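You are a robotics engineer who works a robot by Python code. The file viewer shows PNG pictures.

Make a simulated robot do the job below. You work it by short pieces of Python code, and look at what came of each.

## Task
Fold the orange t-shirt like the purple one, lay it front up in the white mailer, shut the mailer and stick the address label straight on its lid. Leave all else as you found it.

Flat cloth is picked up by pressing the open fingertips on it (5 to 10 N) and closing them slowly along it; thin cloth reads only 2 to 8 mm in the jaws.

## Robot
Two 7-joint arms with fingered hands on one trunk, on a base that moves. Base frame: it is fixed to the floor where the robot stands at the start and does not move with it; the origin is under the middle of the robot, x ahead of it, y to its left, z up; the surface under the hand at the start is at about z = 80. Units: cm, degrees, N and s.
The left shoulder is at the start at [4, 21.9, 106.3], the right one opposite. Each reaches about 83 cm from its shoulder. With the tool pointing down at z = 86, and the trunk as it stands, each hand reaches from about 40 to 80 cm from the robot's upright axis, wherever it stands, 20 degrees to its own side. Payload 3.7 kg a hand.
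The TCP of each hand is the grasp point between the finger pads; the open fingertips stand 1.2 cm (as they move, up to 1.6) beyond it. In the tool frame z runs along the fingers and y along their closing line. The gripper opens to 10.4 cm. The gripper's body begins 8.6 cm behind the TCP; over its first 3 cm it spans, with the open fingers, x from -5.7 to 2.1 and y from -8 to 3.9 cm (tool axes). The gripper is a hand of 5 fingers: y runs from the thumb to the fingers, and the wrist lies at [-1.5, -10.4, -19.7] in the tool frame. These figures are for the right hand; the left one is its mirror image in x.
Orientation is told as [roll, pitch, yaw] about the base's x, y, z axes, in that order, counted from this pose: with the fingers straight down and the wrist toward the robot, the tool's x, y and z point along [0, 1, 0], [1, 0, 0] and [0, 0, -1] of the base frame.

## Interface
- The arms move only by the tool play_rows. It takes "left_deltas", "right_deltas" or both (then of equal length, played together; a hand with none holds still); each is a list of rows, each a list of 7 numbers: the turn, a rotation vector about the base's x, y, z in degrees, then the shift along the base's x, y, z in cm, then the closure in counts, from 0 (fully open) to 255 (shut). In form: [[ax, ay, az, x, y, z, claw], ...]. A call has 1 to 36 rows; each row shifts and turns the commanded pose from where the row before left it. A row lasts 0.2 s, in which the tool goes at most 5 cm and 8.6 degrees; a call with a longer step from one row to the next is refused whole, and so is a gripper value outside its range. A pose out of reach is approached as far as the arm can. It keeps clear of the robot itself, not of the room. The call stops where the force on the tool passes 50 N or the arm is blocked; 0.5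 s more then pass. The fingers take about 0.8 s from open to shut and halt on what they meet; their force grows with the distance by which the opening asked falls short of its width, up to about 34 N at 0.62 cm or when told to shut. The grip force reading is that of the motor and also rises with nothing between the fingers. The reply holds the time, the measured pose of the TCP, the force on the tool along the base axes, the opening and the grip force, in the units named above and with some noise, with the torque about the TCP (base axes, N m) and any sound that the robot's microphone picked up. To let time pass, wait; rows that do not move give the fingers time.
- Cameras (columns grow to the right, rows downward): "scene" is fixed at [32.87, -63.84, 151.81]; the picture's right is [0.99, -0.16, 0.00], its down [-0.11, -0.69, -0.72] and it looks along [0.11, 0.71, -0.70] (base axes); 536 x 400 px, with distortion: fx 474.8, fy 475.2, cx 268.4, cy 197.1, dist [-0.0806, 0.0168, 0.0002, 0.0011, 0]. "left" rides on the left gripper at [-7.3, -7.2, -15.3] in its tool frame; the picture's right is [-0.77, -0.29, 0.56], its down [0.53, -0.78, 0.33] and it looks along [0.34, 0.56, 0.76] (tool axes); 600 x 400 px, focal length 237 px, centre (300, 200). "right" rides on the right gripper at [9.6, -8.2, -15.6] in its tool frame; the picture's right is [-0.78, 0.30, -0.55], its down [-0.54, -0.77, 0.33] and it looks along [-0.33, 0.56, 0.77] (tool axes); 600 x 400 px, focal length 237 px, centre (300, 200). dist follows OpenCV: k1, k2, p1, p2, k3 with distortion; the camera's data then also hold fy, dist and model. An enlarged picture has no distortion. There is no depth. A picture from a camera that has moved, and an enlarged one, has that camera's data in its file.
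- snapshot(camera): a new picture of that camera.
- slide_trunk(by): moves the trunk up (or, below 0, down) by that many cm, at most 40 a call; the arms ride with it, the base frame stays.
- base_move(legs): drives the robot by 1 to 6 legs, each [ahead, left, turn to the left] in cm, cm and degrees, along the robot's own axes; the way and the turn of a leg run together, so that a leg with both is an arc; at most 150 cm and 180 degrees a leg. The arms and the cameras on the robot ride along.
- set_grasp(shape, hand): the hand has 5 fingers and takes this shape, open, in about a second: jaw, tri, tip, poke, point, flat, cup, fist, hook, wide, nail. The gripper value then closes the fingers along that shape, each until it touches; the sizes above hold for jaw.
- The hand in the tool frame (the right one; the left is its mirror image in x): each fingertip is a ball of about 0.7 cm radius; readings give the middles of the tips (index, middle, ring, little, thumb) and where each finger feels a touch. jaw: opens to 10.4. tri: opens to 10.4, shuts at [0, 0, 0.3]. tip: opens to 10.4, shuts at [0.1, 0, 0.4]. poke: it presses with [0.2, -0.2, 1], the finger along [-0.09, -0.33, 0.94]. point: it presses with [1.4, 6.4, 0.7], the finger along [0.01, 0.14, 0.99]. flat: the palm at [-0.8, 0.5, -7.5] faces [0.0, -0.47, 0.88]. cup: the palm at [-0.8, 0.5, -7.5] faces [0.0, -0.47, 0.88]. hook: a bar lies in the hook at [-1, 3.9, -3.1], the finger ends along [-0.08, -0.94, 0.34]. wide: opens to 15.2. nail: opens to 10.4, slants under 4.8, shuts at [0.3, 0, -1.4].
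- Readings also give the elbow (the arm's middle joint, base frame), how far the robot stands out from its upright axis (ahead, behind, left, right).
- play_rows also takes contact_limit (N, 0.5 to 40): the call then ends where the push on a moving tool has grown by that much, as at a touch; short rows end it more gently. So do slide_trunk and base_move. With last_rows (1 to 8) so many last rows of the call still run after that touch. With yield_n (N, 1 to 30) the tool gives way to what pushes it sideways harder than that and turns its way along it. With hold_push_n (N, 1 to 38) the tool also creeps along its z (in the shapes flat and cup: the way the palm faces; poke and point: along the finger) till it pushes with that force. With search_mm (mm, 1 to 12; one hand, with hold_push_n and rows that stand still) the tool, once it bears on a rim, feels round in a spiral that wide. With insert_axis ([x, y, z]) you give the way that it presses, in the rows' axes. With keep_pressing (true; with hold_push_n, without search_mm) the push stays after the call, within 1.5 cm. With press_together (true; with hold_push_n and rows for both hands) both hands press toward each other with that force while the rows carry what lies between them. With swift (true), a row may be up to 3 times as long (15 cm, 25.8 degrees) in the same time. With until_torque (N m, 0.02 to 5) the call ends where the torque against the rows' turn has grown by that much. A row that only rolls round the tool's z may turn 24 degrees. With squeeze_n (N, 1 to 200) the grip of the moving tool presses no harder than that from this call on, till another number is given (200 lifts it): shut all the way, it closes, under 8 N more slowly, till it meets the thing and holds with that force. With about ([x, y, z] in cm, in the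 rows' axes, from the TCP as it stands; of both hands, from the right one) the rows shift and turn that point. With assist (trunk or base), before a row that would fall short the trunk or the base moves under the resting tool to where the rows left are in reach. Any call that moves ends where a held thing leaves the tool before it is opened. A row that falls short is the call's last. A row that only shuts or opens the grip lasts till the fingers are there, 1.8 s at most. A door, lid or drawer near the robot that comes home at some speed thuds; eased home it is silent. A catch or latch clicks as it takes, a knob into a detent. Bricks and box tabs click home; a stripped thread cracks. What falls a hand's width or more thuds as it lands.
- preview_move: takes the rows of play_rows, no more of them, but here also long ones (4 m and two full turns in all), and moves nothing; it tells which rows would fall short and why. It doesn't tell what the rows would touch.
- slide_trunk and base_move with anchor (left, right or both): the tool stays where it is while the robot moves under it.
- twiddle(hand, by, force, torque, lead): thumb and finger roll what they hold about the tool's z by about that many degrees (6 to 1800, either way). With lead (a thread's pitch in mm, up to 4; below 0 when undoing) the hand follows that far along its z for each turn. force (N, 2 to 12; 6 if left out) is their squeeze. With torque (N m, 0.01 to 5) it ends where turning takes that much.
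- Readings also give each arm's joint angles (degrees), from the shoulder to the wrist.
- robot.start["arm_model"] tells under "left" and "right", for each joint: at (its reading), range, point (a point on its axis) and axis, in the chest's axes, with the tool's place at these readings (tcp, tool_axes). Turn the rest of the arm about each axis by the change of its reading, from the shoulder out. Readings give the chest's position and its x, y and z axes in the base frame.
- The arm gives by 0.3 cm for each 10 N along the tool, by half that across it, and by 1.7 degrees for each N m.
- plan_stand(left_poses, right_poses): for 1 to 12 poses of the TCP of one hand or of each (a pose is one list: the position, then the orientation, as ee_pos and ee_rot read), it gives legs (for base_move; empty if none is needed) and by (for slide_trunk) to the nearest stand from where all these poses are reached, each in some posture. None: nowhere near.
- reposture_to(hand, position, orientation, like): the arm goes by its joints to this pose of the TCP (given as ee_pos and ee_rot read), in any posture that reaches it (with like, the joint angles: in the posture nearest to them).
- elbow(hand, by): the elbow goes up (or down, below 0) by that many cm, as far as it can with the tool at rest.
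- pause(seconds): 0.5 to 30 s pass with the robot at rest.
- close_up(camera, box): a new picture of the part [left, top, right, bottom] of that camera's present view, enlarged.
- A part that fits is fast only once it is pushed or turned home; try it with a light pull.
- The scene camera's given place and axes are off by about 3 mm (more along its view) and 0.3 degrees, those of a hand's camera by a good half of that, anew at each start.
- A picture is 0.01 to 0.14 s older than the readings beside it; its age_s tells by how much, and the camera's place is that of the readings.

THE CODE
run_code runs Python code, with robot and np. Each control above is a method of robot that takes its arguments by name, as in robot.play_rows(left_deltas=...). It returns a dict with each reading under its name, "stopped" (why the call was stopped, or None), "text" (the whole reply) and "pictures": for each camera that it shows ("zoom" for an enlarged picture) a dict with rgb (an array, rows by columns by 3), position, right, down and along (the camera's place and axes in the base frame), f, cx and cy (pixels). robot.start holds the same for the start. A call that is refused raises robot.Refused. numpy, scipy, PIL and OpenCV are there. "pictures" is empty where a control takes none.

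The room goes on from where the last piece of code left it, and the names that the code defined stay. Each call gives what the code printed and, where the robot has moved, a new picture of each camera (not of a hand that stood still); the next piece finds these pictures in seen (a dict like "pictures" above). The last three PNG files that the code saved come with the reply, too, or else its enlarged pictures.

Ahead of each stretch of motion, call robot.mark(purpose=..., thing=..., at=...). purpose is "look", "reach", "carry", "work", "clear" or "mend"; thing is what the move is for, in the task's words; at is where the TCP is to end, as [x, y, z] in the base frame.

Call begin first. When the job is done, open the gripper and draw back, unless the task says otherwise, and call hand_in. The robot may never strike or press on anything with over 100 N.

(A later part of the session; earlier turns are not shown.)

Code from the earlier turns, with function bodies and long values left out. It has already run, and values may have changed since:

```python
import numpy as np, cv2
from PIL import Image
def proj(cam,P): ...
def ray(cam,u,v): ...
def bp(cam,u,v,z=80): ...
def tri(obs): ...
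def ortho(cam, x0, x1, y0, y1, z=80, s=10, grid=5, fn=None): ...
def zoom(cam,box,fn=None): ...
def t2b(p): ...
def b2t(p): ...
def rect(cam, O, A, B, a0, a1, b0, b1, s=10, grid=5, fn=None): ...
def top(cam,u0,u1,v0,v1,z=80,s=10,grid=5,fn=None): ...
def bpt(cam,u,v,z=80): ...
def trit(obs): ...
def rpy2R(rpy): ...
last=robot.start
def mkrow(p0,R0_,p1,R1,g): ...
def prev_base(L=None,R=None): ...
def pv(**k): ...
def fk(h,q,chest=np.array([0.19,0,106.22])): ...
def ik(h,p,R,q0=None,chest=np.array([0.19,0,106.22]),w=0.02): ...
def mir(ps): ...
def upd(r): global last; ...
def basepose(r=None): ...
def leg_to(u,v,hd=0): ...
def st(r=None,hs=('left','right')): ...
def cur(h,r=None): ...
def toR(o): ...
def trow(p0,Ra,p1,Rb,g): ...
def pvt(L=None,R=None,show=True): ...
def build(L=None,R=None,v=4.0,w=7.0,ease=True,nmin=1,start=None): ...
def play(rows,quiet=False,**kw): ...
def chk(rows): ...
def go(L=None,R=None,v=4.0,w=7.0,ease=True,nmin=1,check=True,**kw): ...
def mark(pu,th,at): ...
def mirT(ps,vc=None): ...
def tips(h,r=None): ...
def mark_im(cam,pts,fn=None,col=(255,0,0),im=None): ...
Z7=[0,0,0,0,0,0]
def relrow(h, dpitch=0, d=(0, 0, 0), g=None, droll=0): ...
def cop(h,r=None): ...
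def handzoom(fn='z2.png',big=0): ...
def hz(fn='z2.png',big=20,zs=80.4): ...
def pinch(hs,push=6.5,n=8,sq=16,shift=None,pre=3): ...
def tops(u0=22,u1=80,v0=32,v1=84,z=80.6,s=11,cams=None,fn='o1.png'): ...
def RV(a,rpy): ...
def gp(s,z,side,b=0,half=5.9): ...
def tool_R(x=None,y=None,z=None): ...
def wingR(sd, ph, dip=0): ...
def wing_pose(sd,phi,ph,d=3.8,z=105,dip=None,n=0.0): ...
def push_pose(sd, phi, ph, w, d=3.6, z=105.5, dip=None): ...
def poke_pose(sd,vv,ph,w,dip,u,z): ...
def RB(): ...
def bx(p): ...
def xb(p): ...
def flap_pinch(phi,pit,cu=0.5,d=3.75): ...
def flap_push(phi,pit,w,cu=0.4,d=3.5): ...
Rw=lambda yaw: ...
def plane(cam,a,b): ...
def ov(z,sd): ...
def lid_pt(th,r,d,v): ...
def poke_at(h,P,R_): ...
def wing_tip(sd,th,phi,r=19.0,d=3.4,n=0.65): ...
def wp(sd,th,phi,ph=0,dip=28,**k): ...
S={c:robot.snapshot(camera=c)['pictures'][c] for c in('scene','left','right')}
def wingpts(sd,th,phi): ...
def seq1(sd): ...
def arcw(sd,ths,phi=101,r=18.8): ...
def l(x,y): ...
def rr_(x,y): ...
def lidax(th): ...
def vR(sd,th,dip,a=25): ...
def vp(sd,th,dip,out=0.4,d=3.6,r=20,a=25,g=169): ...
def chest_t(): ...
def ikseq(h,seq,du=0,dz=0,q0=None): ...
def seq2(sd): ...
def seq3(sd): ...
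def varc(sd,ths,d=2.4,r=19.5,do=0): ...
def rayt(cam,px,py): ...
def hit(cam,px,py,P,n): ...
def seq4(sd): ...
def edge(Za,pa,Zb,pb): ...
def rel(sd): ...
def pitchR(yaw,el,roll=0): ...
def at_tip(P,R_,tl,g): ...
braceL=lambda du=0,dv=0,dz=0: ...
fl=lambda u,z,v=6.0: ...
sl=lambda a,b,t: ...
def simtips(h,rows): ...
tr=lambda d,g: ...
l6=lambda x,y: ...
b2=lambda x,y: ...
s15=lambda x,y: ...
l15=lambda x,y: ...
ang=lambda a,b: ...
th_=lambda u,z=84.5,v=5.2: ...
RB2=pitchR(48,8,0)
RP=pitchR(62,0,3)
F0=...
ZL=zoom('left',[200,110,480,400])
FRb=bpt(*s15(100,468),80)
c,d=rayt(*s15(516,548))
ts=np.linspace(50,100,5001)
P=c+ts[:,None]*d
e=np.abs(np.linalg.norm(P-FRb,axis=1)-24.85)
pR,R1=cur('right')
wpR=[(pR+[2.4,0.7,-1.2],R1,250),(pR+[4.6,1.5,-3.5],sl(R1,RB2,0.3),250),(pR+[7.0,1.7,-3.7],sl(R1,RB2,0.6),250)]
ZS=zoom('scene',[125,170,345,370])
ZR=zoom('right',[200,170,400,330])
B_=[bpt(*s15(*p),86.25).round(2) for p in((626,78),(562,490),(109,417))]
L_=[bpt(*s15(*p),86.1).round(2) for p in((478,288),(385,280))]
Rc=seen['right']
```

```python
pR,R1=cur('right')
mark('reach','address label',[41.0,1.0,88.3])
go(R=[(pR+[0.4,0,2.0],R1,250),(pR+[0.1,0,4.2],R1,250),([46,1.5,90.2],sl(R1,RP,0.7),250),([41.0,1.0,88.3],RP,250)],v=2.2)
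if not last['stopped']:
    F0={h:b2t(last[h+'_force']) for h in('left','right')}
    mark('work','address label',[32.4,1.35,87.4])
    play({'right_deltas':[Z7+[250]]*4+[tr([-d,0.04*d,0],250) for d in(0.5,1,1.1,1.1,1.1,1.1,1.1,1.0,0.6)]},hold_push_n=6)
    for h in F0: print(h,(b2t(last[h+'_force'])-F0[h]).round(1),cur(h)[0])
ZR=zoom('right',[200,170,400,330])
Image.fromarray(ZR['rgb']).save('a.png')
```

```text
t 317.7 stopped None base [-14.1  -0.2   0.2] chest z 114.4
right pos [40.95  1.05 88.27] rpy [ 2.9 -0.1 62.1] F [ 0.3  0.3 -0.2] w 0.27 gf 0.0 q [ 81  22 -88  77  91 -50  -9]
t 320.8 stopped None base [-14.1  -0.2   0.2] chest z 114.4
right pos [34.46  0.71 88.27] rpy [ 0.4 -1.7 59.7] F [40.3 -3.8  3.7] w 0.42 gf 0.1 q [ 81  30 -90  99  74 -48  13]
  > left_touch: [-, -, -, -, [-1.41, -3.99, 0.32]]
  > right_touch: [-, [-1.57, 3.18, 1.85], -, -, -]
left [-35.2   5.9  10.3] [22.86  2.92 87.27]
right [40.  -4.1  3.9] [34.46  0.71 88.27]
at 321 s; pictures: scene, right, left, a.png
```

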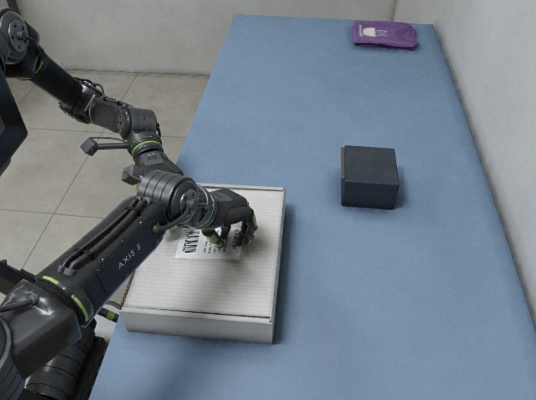

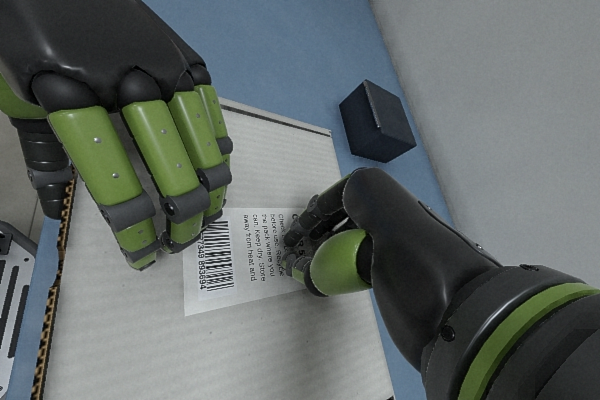

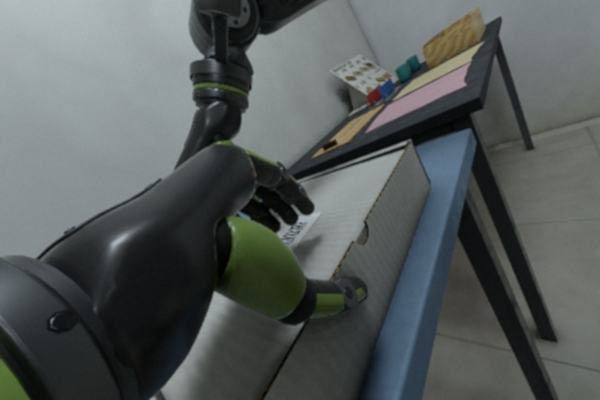

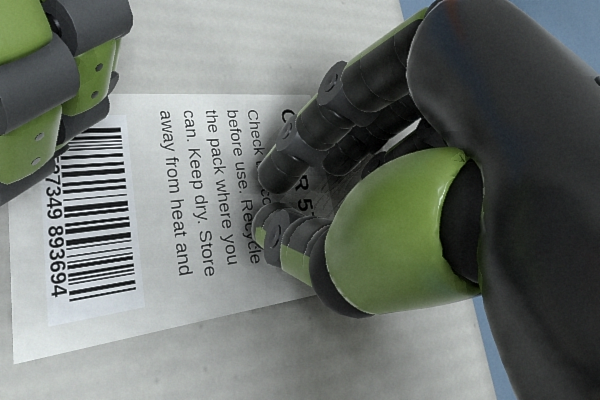

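```python
print(last['right_fingertips'],tips('right').round(1))
mark('mend','mailer',[41.3,1.0,87.6])
play({'right_deltas':[tr([d,-0.04*d,0],250) for d in(0.4,0.7,0.8,0.8,0.8,0.8,0.8,0.7,0.6,0.5)]})
for h in F0: print(h,(b2t(last[h+'_force'])-F0[h]).round(1),cur(h)[0])
print(last['right_fingertips'],tips('right').round(1))
ZR=zoom('right',[200,170,400,330]);ZS=zoom('scene',[125,170,345,370])
Image.fromarray(np.hstack([cv2.resize(ZS['rgb'],None,fx=1.5,fy=1.5),cv2.resize(ZR['rgb'][:396],None,fx=1.5,fy=1.5)])).save('a.png')
```

```text
[[0.65, 0.77, 0.42], [-1.91, 3.11, 1.0], [-2.74, 0.87, -0.02], [-4.11, 0.93, -1.21], [0.01, -0.93, 0.29]] [[34.3  1.7 87.9]
 [37.7  2.5 87.3]
 [37.3  0.1 88.3]
 [38.5 -0.6 89.5]
 [34.  -0.1 88. ]]
t 324.5 stopped None base [-14.1  -0.2   0.2] chest z 114.4
right pos [39.28  1.12 87.55] rpy [ 2.8 -0.3 61.9] F [0.7 0.5 2.1] w 0.29 gf 0.0 q [ 79  24 -87  82  86 -50  -5]
  > right_touch: [-, [-1.46, 0.55, 1.12], -, -, -]
left [0.1 0.1 0. ] [24.14  2.91 87.08]
right [0.4 0.2 2.3] [39.28  1.12 87.55]
[[0.65, 0.77, 0.42], [-1.07, 0.66, 0.41], [-2.74, 0.87, -0.02], [-4.11, 0.93, -1.21], [0.01, -0.93, 0.29]] [[39.1  2.1 87.2]
 [40.5  1.2 87.1]
 [42.1  0.6 87.4]
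 [43.4 -0.  88.6]
 [38.8  0.3 87.3]]
at 324 s; pictures: scene, right, left, a.png
```

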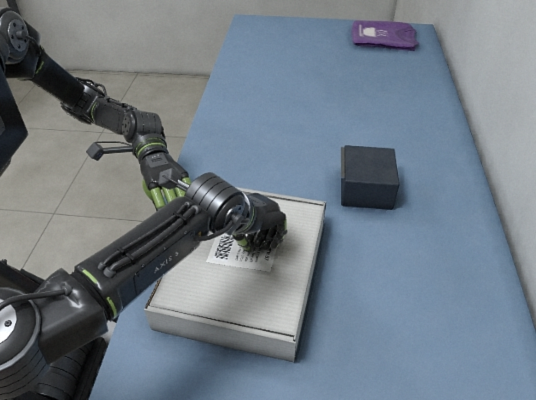

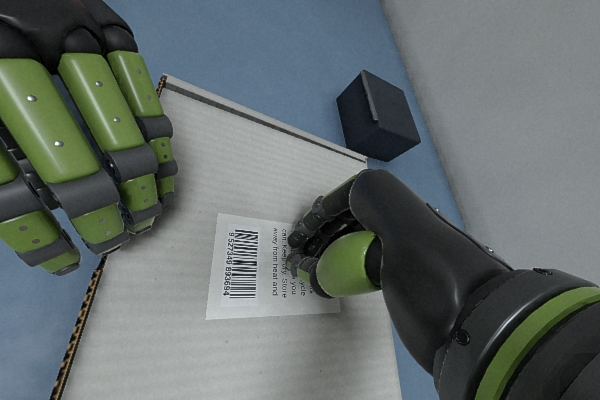

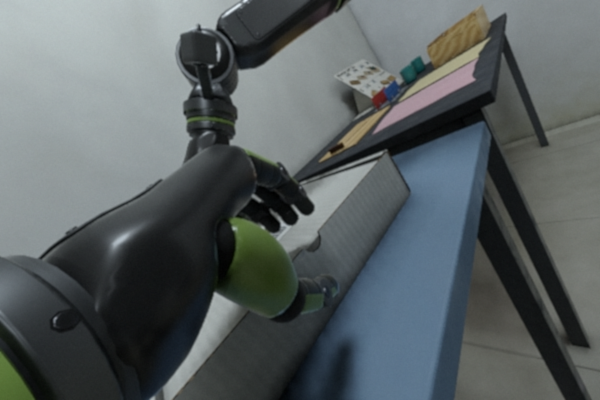

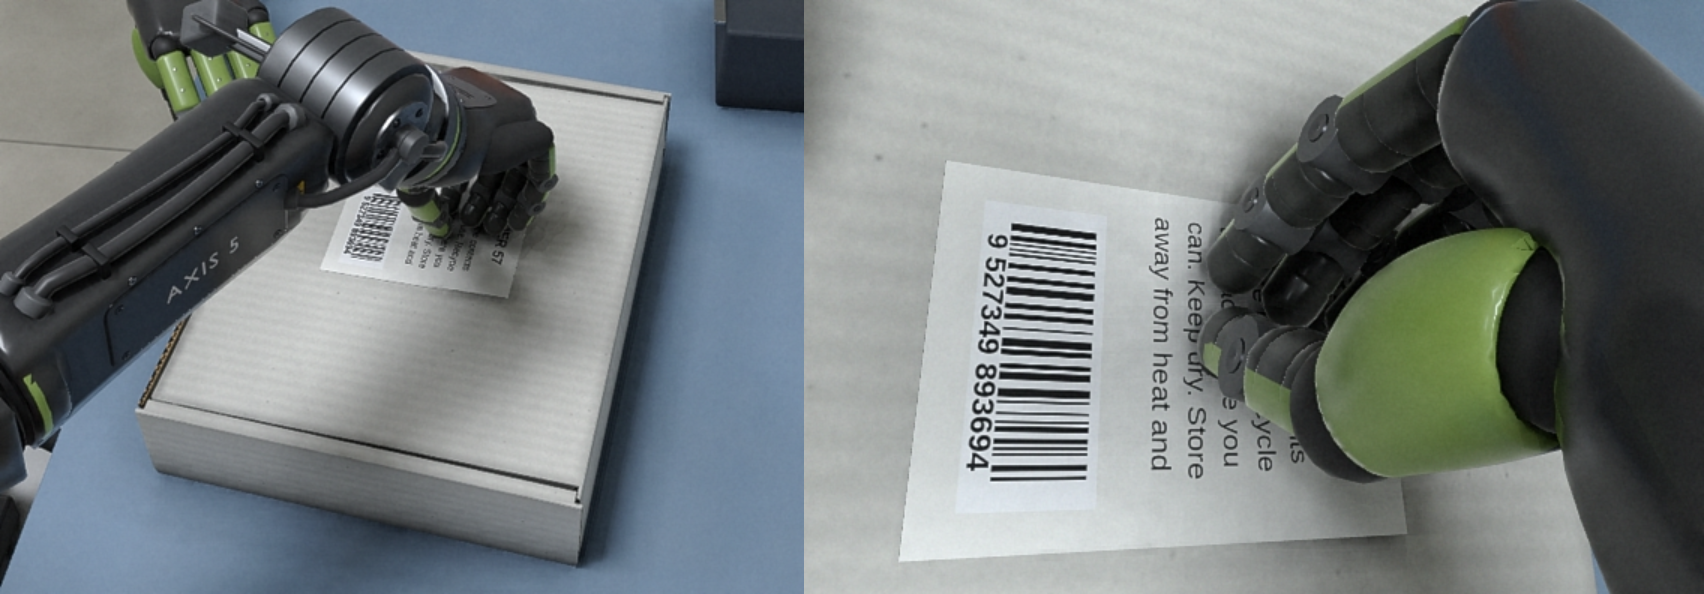

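```python
B_=[bpt(*s15(*p),86.25).round(2) for p in((670,95),(581,507),(135,409))];print(B_,ang(B_[2],B_[1]),ang(B_[1],B_[0])-90,(B_[0]+B_[2])/2)
r15=lambda x,y:(ZR,(x-804+0.5)/1.5-0.5,(y+0.5)/1.5-0.5)
print('label',[bpt(*s15(*p),86.1).round(2) for p in((509,297),(320,270))],[bpt(*r15(*p),86.1).round(2) for p in((1407,533),(900,560),(946,161))])
mark('clear','address label',cur('right')[0]+[0,0,1.2])
play({'right_deltas':[tr([0,0,d],250) for d in(0.3,0.45,0.45)]})
print((b2t(last['right_force'])-F0['right']).round(1),tips('right').round(1))
ZR=zoom('right',[190,170,390,330]);ZS=zoom('scene',[125,170,345,370])
Image.fromarray(np.hstack([cv2.resize(ZS['rgb'],None,fx=1.5,fy=1.5),cv2.resize(ZR['rgb'][:396],None,fx=1.5,fy=1.5)])).save('a.png')
```

```text
[array([52.66, 13.81, 86.25]), array([ 48.64, -16.92,  86.25]), array([ 24.07, -13.64,  86.25])] -7.6 -7.5 [38.36  0.08 86.25]
label [array([43.59, -3.89, 86.1 ]), array([32.18, -3.08, 86.1 ])] [array([43.68, -4.17, 86.1 ]), array([32.1 , -3.01, 86.1 ]), array([32.84,  4.53, 86.1 ])]
t 325.5 stopped None base [-14.1  -0.2   0.2] chest z 114.4
right pos [39.22  1.08 88.59] rpy [ 2.8 -0.2 61.9] F [ 0.1  0.  -0.5] w 0.32 gf 0.1 q [ 80  24 -86  83  87 -51  -5]
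[-0.2 -0.3 -0.3] [[39.   2.1 88.2]
 [40.5  1.3 88.2]
 [42.   0.6 88.5]
 [43.3 -0.1 89.6]
 [38.8  0.3 88.3]]
at 326 s; pictures: scene, right, a.png
```

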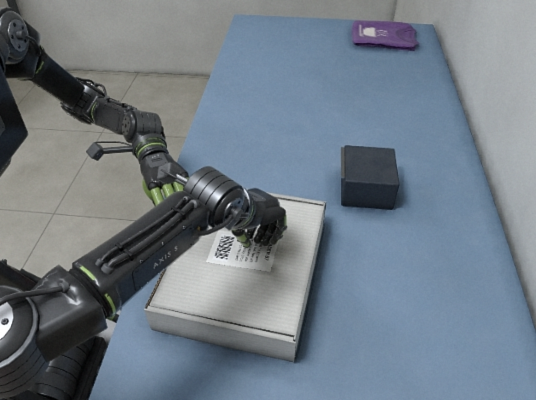

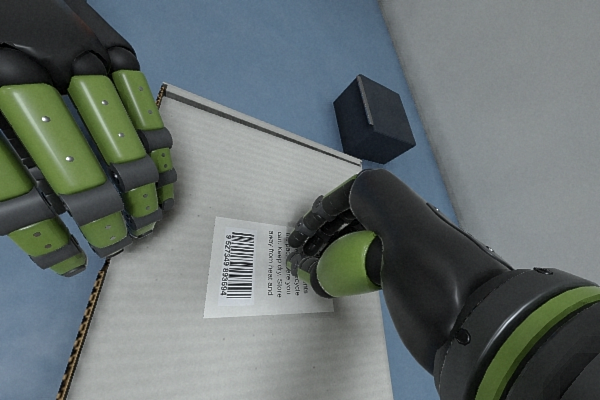

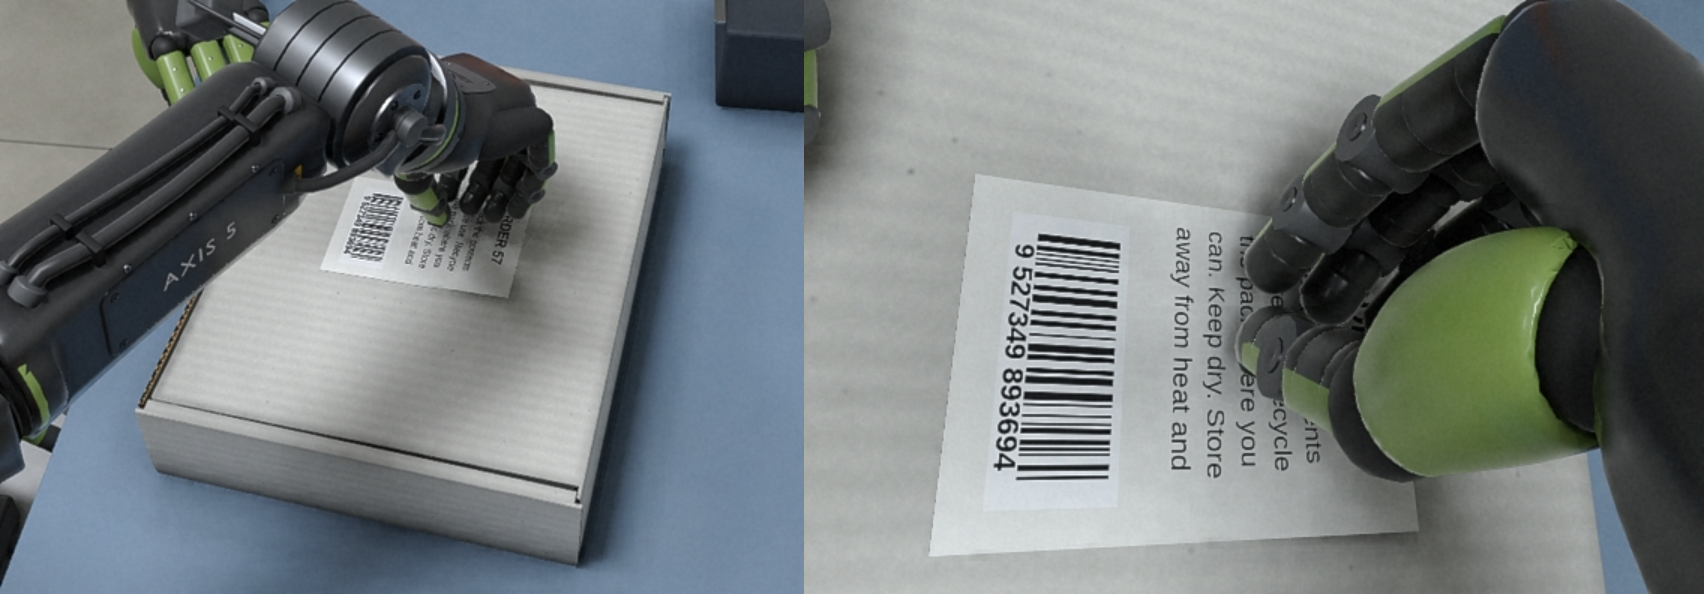

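```python
RD=pitchR(76,-0.5,0);gD=186
lab=lambda s: np.array([38.25,0.25,0])+s*np.array([np.cos(np.radians(-5.6)),np.sin(np.radians(-5.6)),0])
pL,R0=cur('left');pR,R1=cur('right')
Ls=[(pL+[-0.3,1.5,4.5],R0,110),([25,22,98],pitchR(-45,35),0)]
Rs_=[(pR+[1,-0.3,0.5],sl(R1,RD,0.4),215),(lab(3.3)+[0,0,88.3],RD,gD)]
mark('work','address label',lab(3.3)+[0,0,87.5])
go(L=Ls,R=Rs_,v=3.0)
def dab():
    f=b2t(last['right_force'])
    play({'right_deltas':[Z7+[gD]]*5},hold_push_n=9)
    print('dF',(b2t(last['right_force'])-f).round(1),tips('right')[[0,1,4]].round(1))
if not last['stopped']: dab()
ZR=zoom('right',[190,170,390,330]);Image.fromarray(ZR['rgb']).save('a.png')
```

```text
t 328.1 stopped None base [-14.1  -0.2   0.2] chest z 114.33
left pos [25.03 22.11 97.96] rpy [ -0.1 -34.9 -45. ] F [ 0.2 -0.7 -0.2] w 10.17 gf 0.0 q [-16  58  20 134  90 -43 -22]
right pos [41.5   0.01 88.32] rpy [ 0.3  0.4 76. ] F [-0.   0.5 -0.8] w 2.94 gf 0.1 q [ 79  21 -83  70  98 -57 -32]
t 329.6 stopped None base [-14.1  -0.2   0.2] chest z 114.33
right pos [41.63  0.3  87.5 ] rpy [ 0.2 -0.1 75.9] F [0.6 2.8 7.8] w 2.55 gf 0.0 q [ 78  20 -83  70  98 -56 -33]
  > right_touch: [[1.04, 1.82, 1.07], [-1.04, 1.61, 1.11], -, -, -]
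dF [0.6 2.3 8.6] [[41.5  2.2 87.2]
 [43.2  1.8 87.2]
 [41.2 -0.8 87.5]]
at 330 s; pictures: scene, right, left, a.png
```

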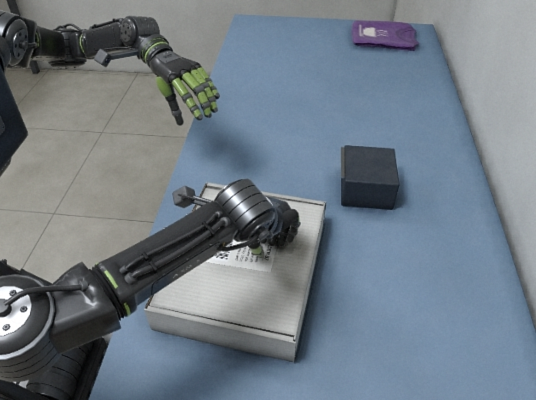

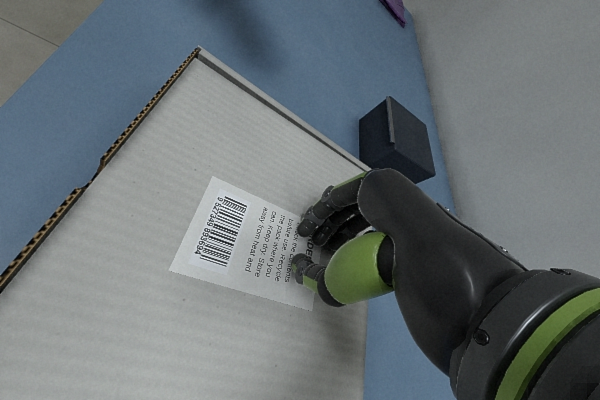

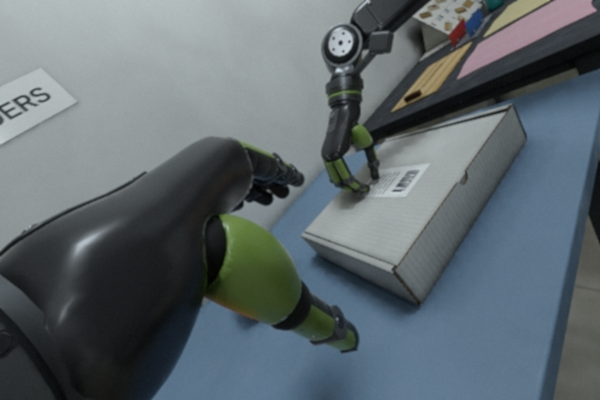

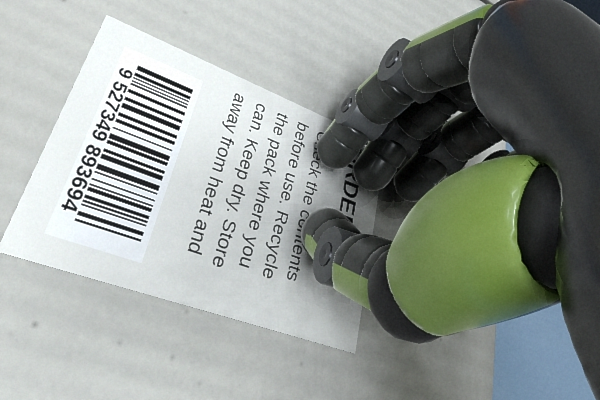

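```python
RD=pitchR(76,2.5,0)
for s in(-0.55,-4.45):
    pR,R1=cur('right');q=lab(s)+[0,-0.3,0]
    mark('work','address label',q+[0,0,87.4])
    go(R=[(pR+[0,0,1.3],R1,gD),((pR+q)/2*[1,1,0]+[0,0,89.1],RD,gD),(q+[0,0,88.5],RD,gD)],v=1.3)
    if last['stopped']: break
    dab()
    if last['stopped']: break
ZR=zoom('right',[220,170,420,330]);Image.fromarray(ZR['rgb']).save('a.png')
```

```text
t 331.1 stopped None base [-14.1  -0.2   0.2] chest z 114.35
right pos [37.64 -0.32 87.9 ] rpy [-0.1 -2.  76.2] F [ 0.2  0.8 -0.9] w 2.79 gf 0.1 q [ 77  27 -83  84  94 -53 -25]
t 332.4 stopped None base [-14.1  -0.2   0.2] chest z 114.34
right pos [37.61 -0.22 87.57] rpy [-0.2 -1.8 76.2] F [-0.5 -0.4  9.5] w 2.85 gf 0.0 q [ 77  27 -83  83  94 -53 -26]
  > right_touch: [-, -, -, -, [0.31, -2.45, 1.17]]
dF [-0.7 -1.2 10.4] [[37.5  2.  87.3]
 [39.2  1.6 87.3]
 [37.1 -2.4 87.2]]
t 334.0 stopped None base [-14.1  -0.2   0.2] chest z 114.34
right pos [33.84  0.38 87.9 ] rpy [ 0.3 -2.3 75.8] F [ 0.1  0.7 -0.8] w 2.83 gf 0.2 q [ 76  30 -84  94  88 -52 -16]
t 335.3 stopped None base [-14.1  -0.2   0.2] chest z 114.34
right pos [33.85  0.39 87.5 ] rpy [ 0.2 -2.1 75.8] F [-1.2 -0.9  9.6] w 2.93 gf 0.0 q [ 76  30 -84  93  88 -51 -16]
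  > right_touch: [-, -, -, -, [0.47, -2.53, 1.17]]
dF [-1.3 -1.6 10.4] [[33.7  2.6 87.2]
 [35.4  2.2 87.3]
 [33.2 -1.8 87.2]]
at 335 s; pictures: scene, right, a.png
```

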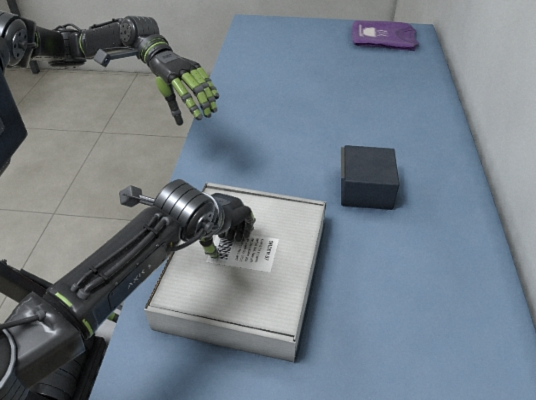

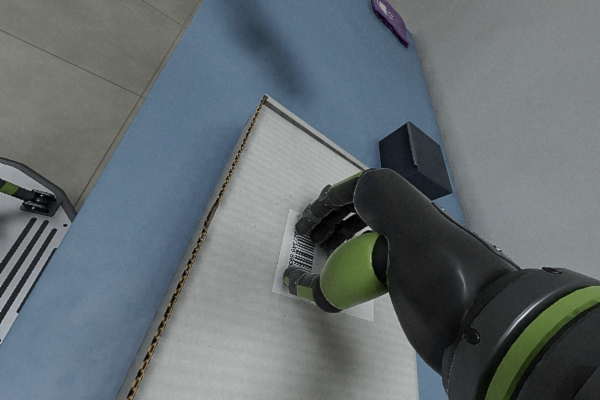

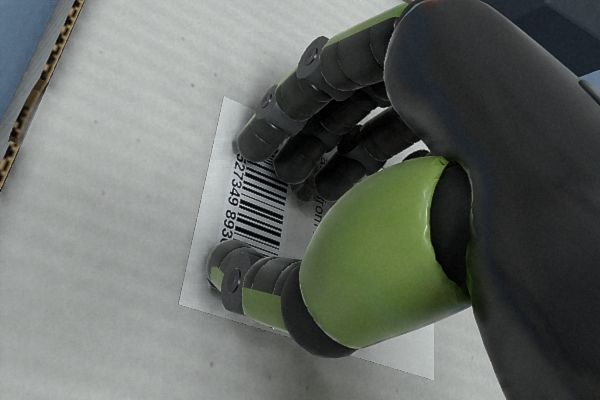

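```python
RD=pitchR(76,-2,-0.5)
pR,R1=cur('right');q=np.array([35.5,0.5,0])
mark('work','address label',q+[0,0,87.5])
go(R=[(pR+[0,0,1.3],R1,gD),(q+[0,0,88.6],RD,gD)],v=1.3)
if not last['stopped']: dab()
if not last['stopped']:
    pR,R1=cur('right')
    Rs_=[(pR+[0,0,3],R1,gD),([31,-10,96],pitchR(62,18),90),([25,-24,99],pitchR(45,35),0)]
    mark('clear','mailer',Rs_[-1][0])
    go(R=Rs_,v=3.5)
ZS=zoom('scene',[130,170,340,370]);ZL=zoom('left',[290,90,540,310])
Image.fromarray(np.hstack([cv2.resize(ZS['rgb'],None,fx=1.5,fy=1.5),cv2.resize(ZL['rgb'][:396],None,fx=1.5,fy=1.5)])).save('a.png')
```

```text
t 336.6 stopped None base [-14.1  -0.2   0.2] chest z 114.33
right pos [35.49  0.47 88.02] rpy [-0.6  1.6 76.2] F [-0.1  0.5 -0.7] w 2.83 gf 0.1 q [ 78  26 -84  88  89 -56 -18]
t 338.0 stopped None base [-14.1  -0.2   0.2] chest z 114.33
right pos [35.52  0.64 87.45] rpy [-0.7  0.8 76.2] F [0.1 0.3 9.2] w 2.79 gf 0.2 q [ 77  26 -84  88  88 -54 -18]
  > right_touch: [[1.03, 1.98, 1.2], [-0.79, 1.93, 1.19], -, -, -]
dF [ 0.2 -0.1  9.9] [[35.4  2.6 87. ]
 [37.1  2.4 87.1]
 [35.1 -1.5 87.1]]
t 341.4 stopped None base [-14.1  -0.2   0.2] chest z 114.34
right pos [ 24.9  -24.16  98.41] rpy [  0.1 -34.   44.9] F [-0.7  1.1 -0.4] w 10.17 gf 0.0 q [ 66  99 -80 132 140 -11 -60]
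at 341 s; pictures: scene, right, a.png
```

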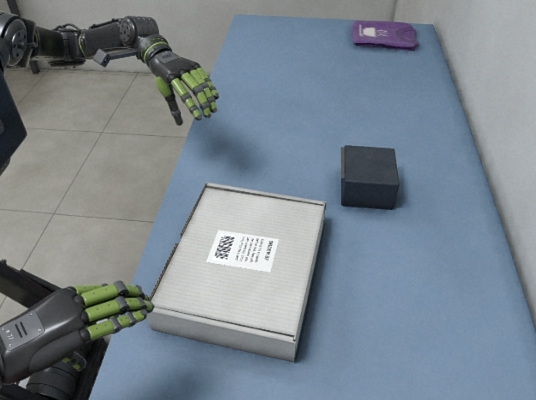

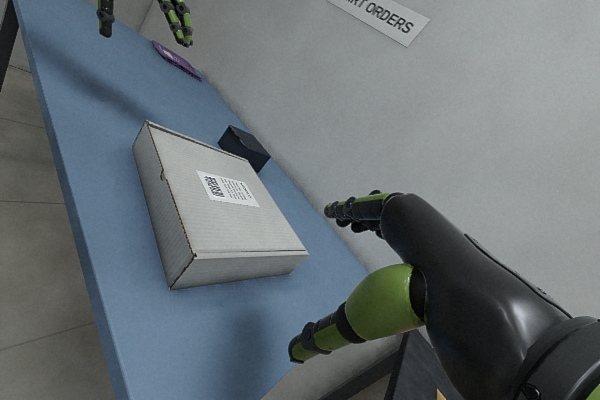

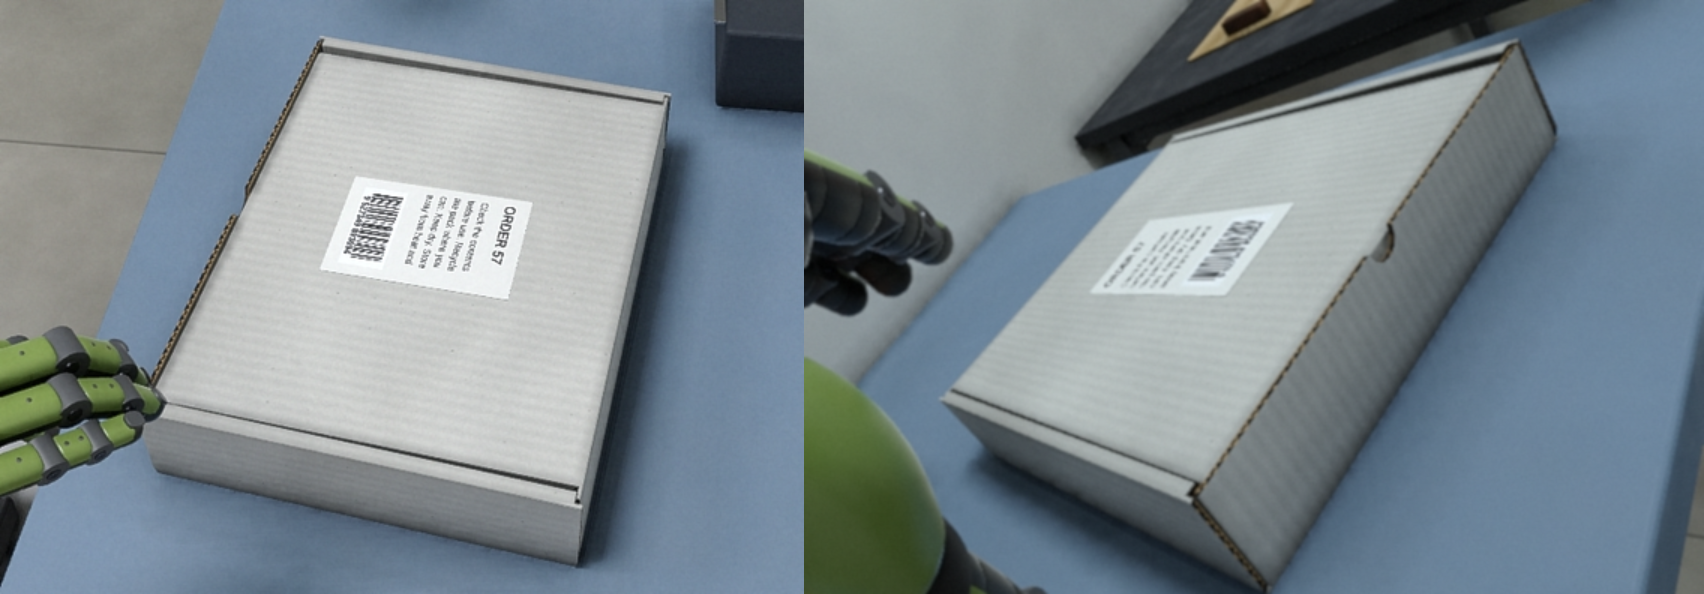

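```python
Lb=[bpt(*s15(*p),86.1) for p in((320,270),(509,299),(532,201),(355,177))]
Bx=[bpt(*s15(*p),86.25) for p in((320,37),(670,95),(581,507))]
print('label',np.round(Lb,1),'yaw',ang(Lb[0],Lb[1]),ang(Lb[3],Lb[2]),ang(Lb[1],Lb[2])-90,ang(Lb[0],Lb[3])-90,'centre',np.mean(Lb,0).round(1))
print('box yaw',ang(Bx[0],Bx[1]),ang(Bx[2],Bx[1])-90,'centre',((Bx[0]+Bx[2])/2).round(1))
upd(robot.pause(seconds=2))
ZR=zoom('right',[115,105,325,300]);Sn=robot.snapshot(camera='scene')['pictures']['scene']
im=top(Sn,20,72,-22,34,z=86.1,s=12,grid=5,fn='b.png')
Image.fromarray(cv2.resize(ZR['rgb'],None,fx=1.6,fy=1.6,interpolation=cv2.INTER_CUBIC)).save('a.png')
print('dispenser/purple diff',np.abs(Sn['rgb'][178:210,345:402].astype(int)-S['scene']['rgb'][178:210,345:402]).mean(),np.abs(Sn['rgb'][18:52,348:422].astype(int)-S['scene']['rgb'][18:52,348:422]).mean())
```

```text
label [[32.2 -3.1 86.1]
 [43.6 -4.  86.1]
 [44.3  3.7 86.1]
 [32.9  4.5 86.1]] yaw -4.7 -4.2 -5.0 -5.599999999999994 centre [38.3  0.3 86.1]
box yaw -7.5 -7.400000000000006 centre [38.4  0.1 86.2]
dispenser/purple diff 14.845029239766081 1.616852146263911
at 343 s; pictures: scene, b.png, a.png
```

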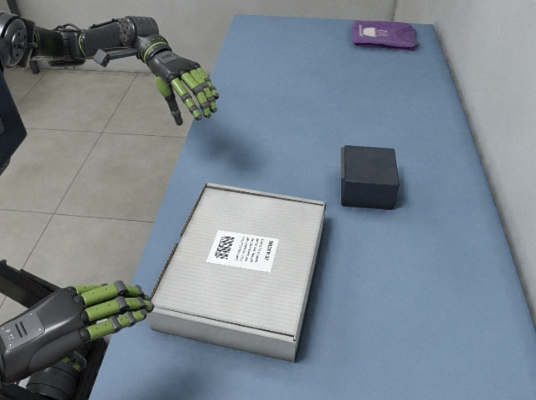

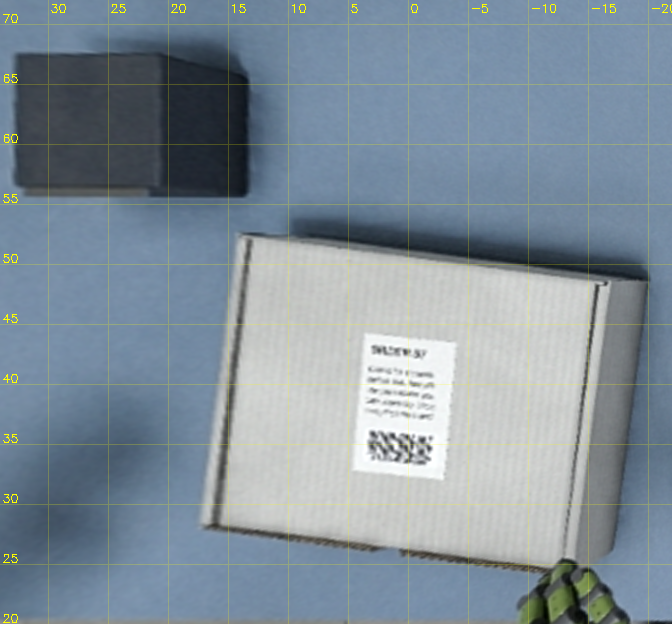

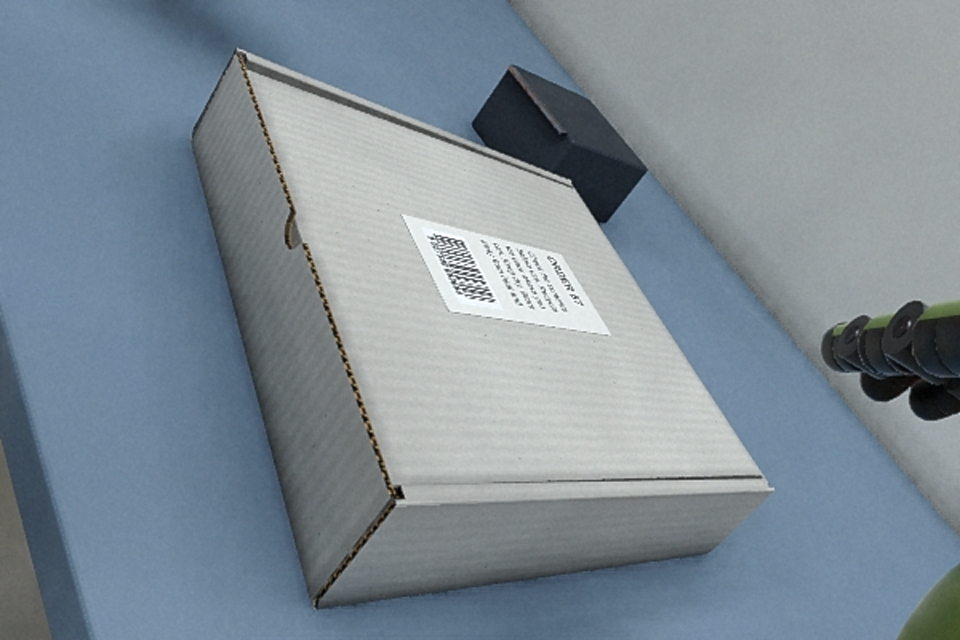

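Request:
hand_in()

```text
Handed in.
```

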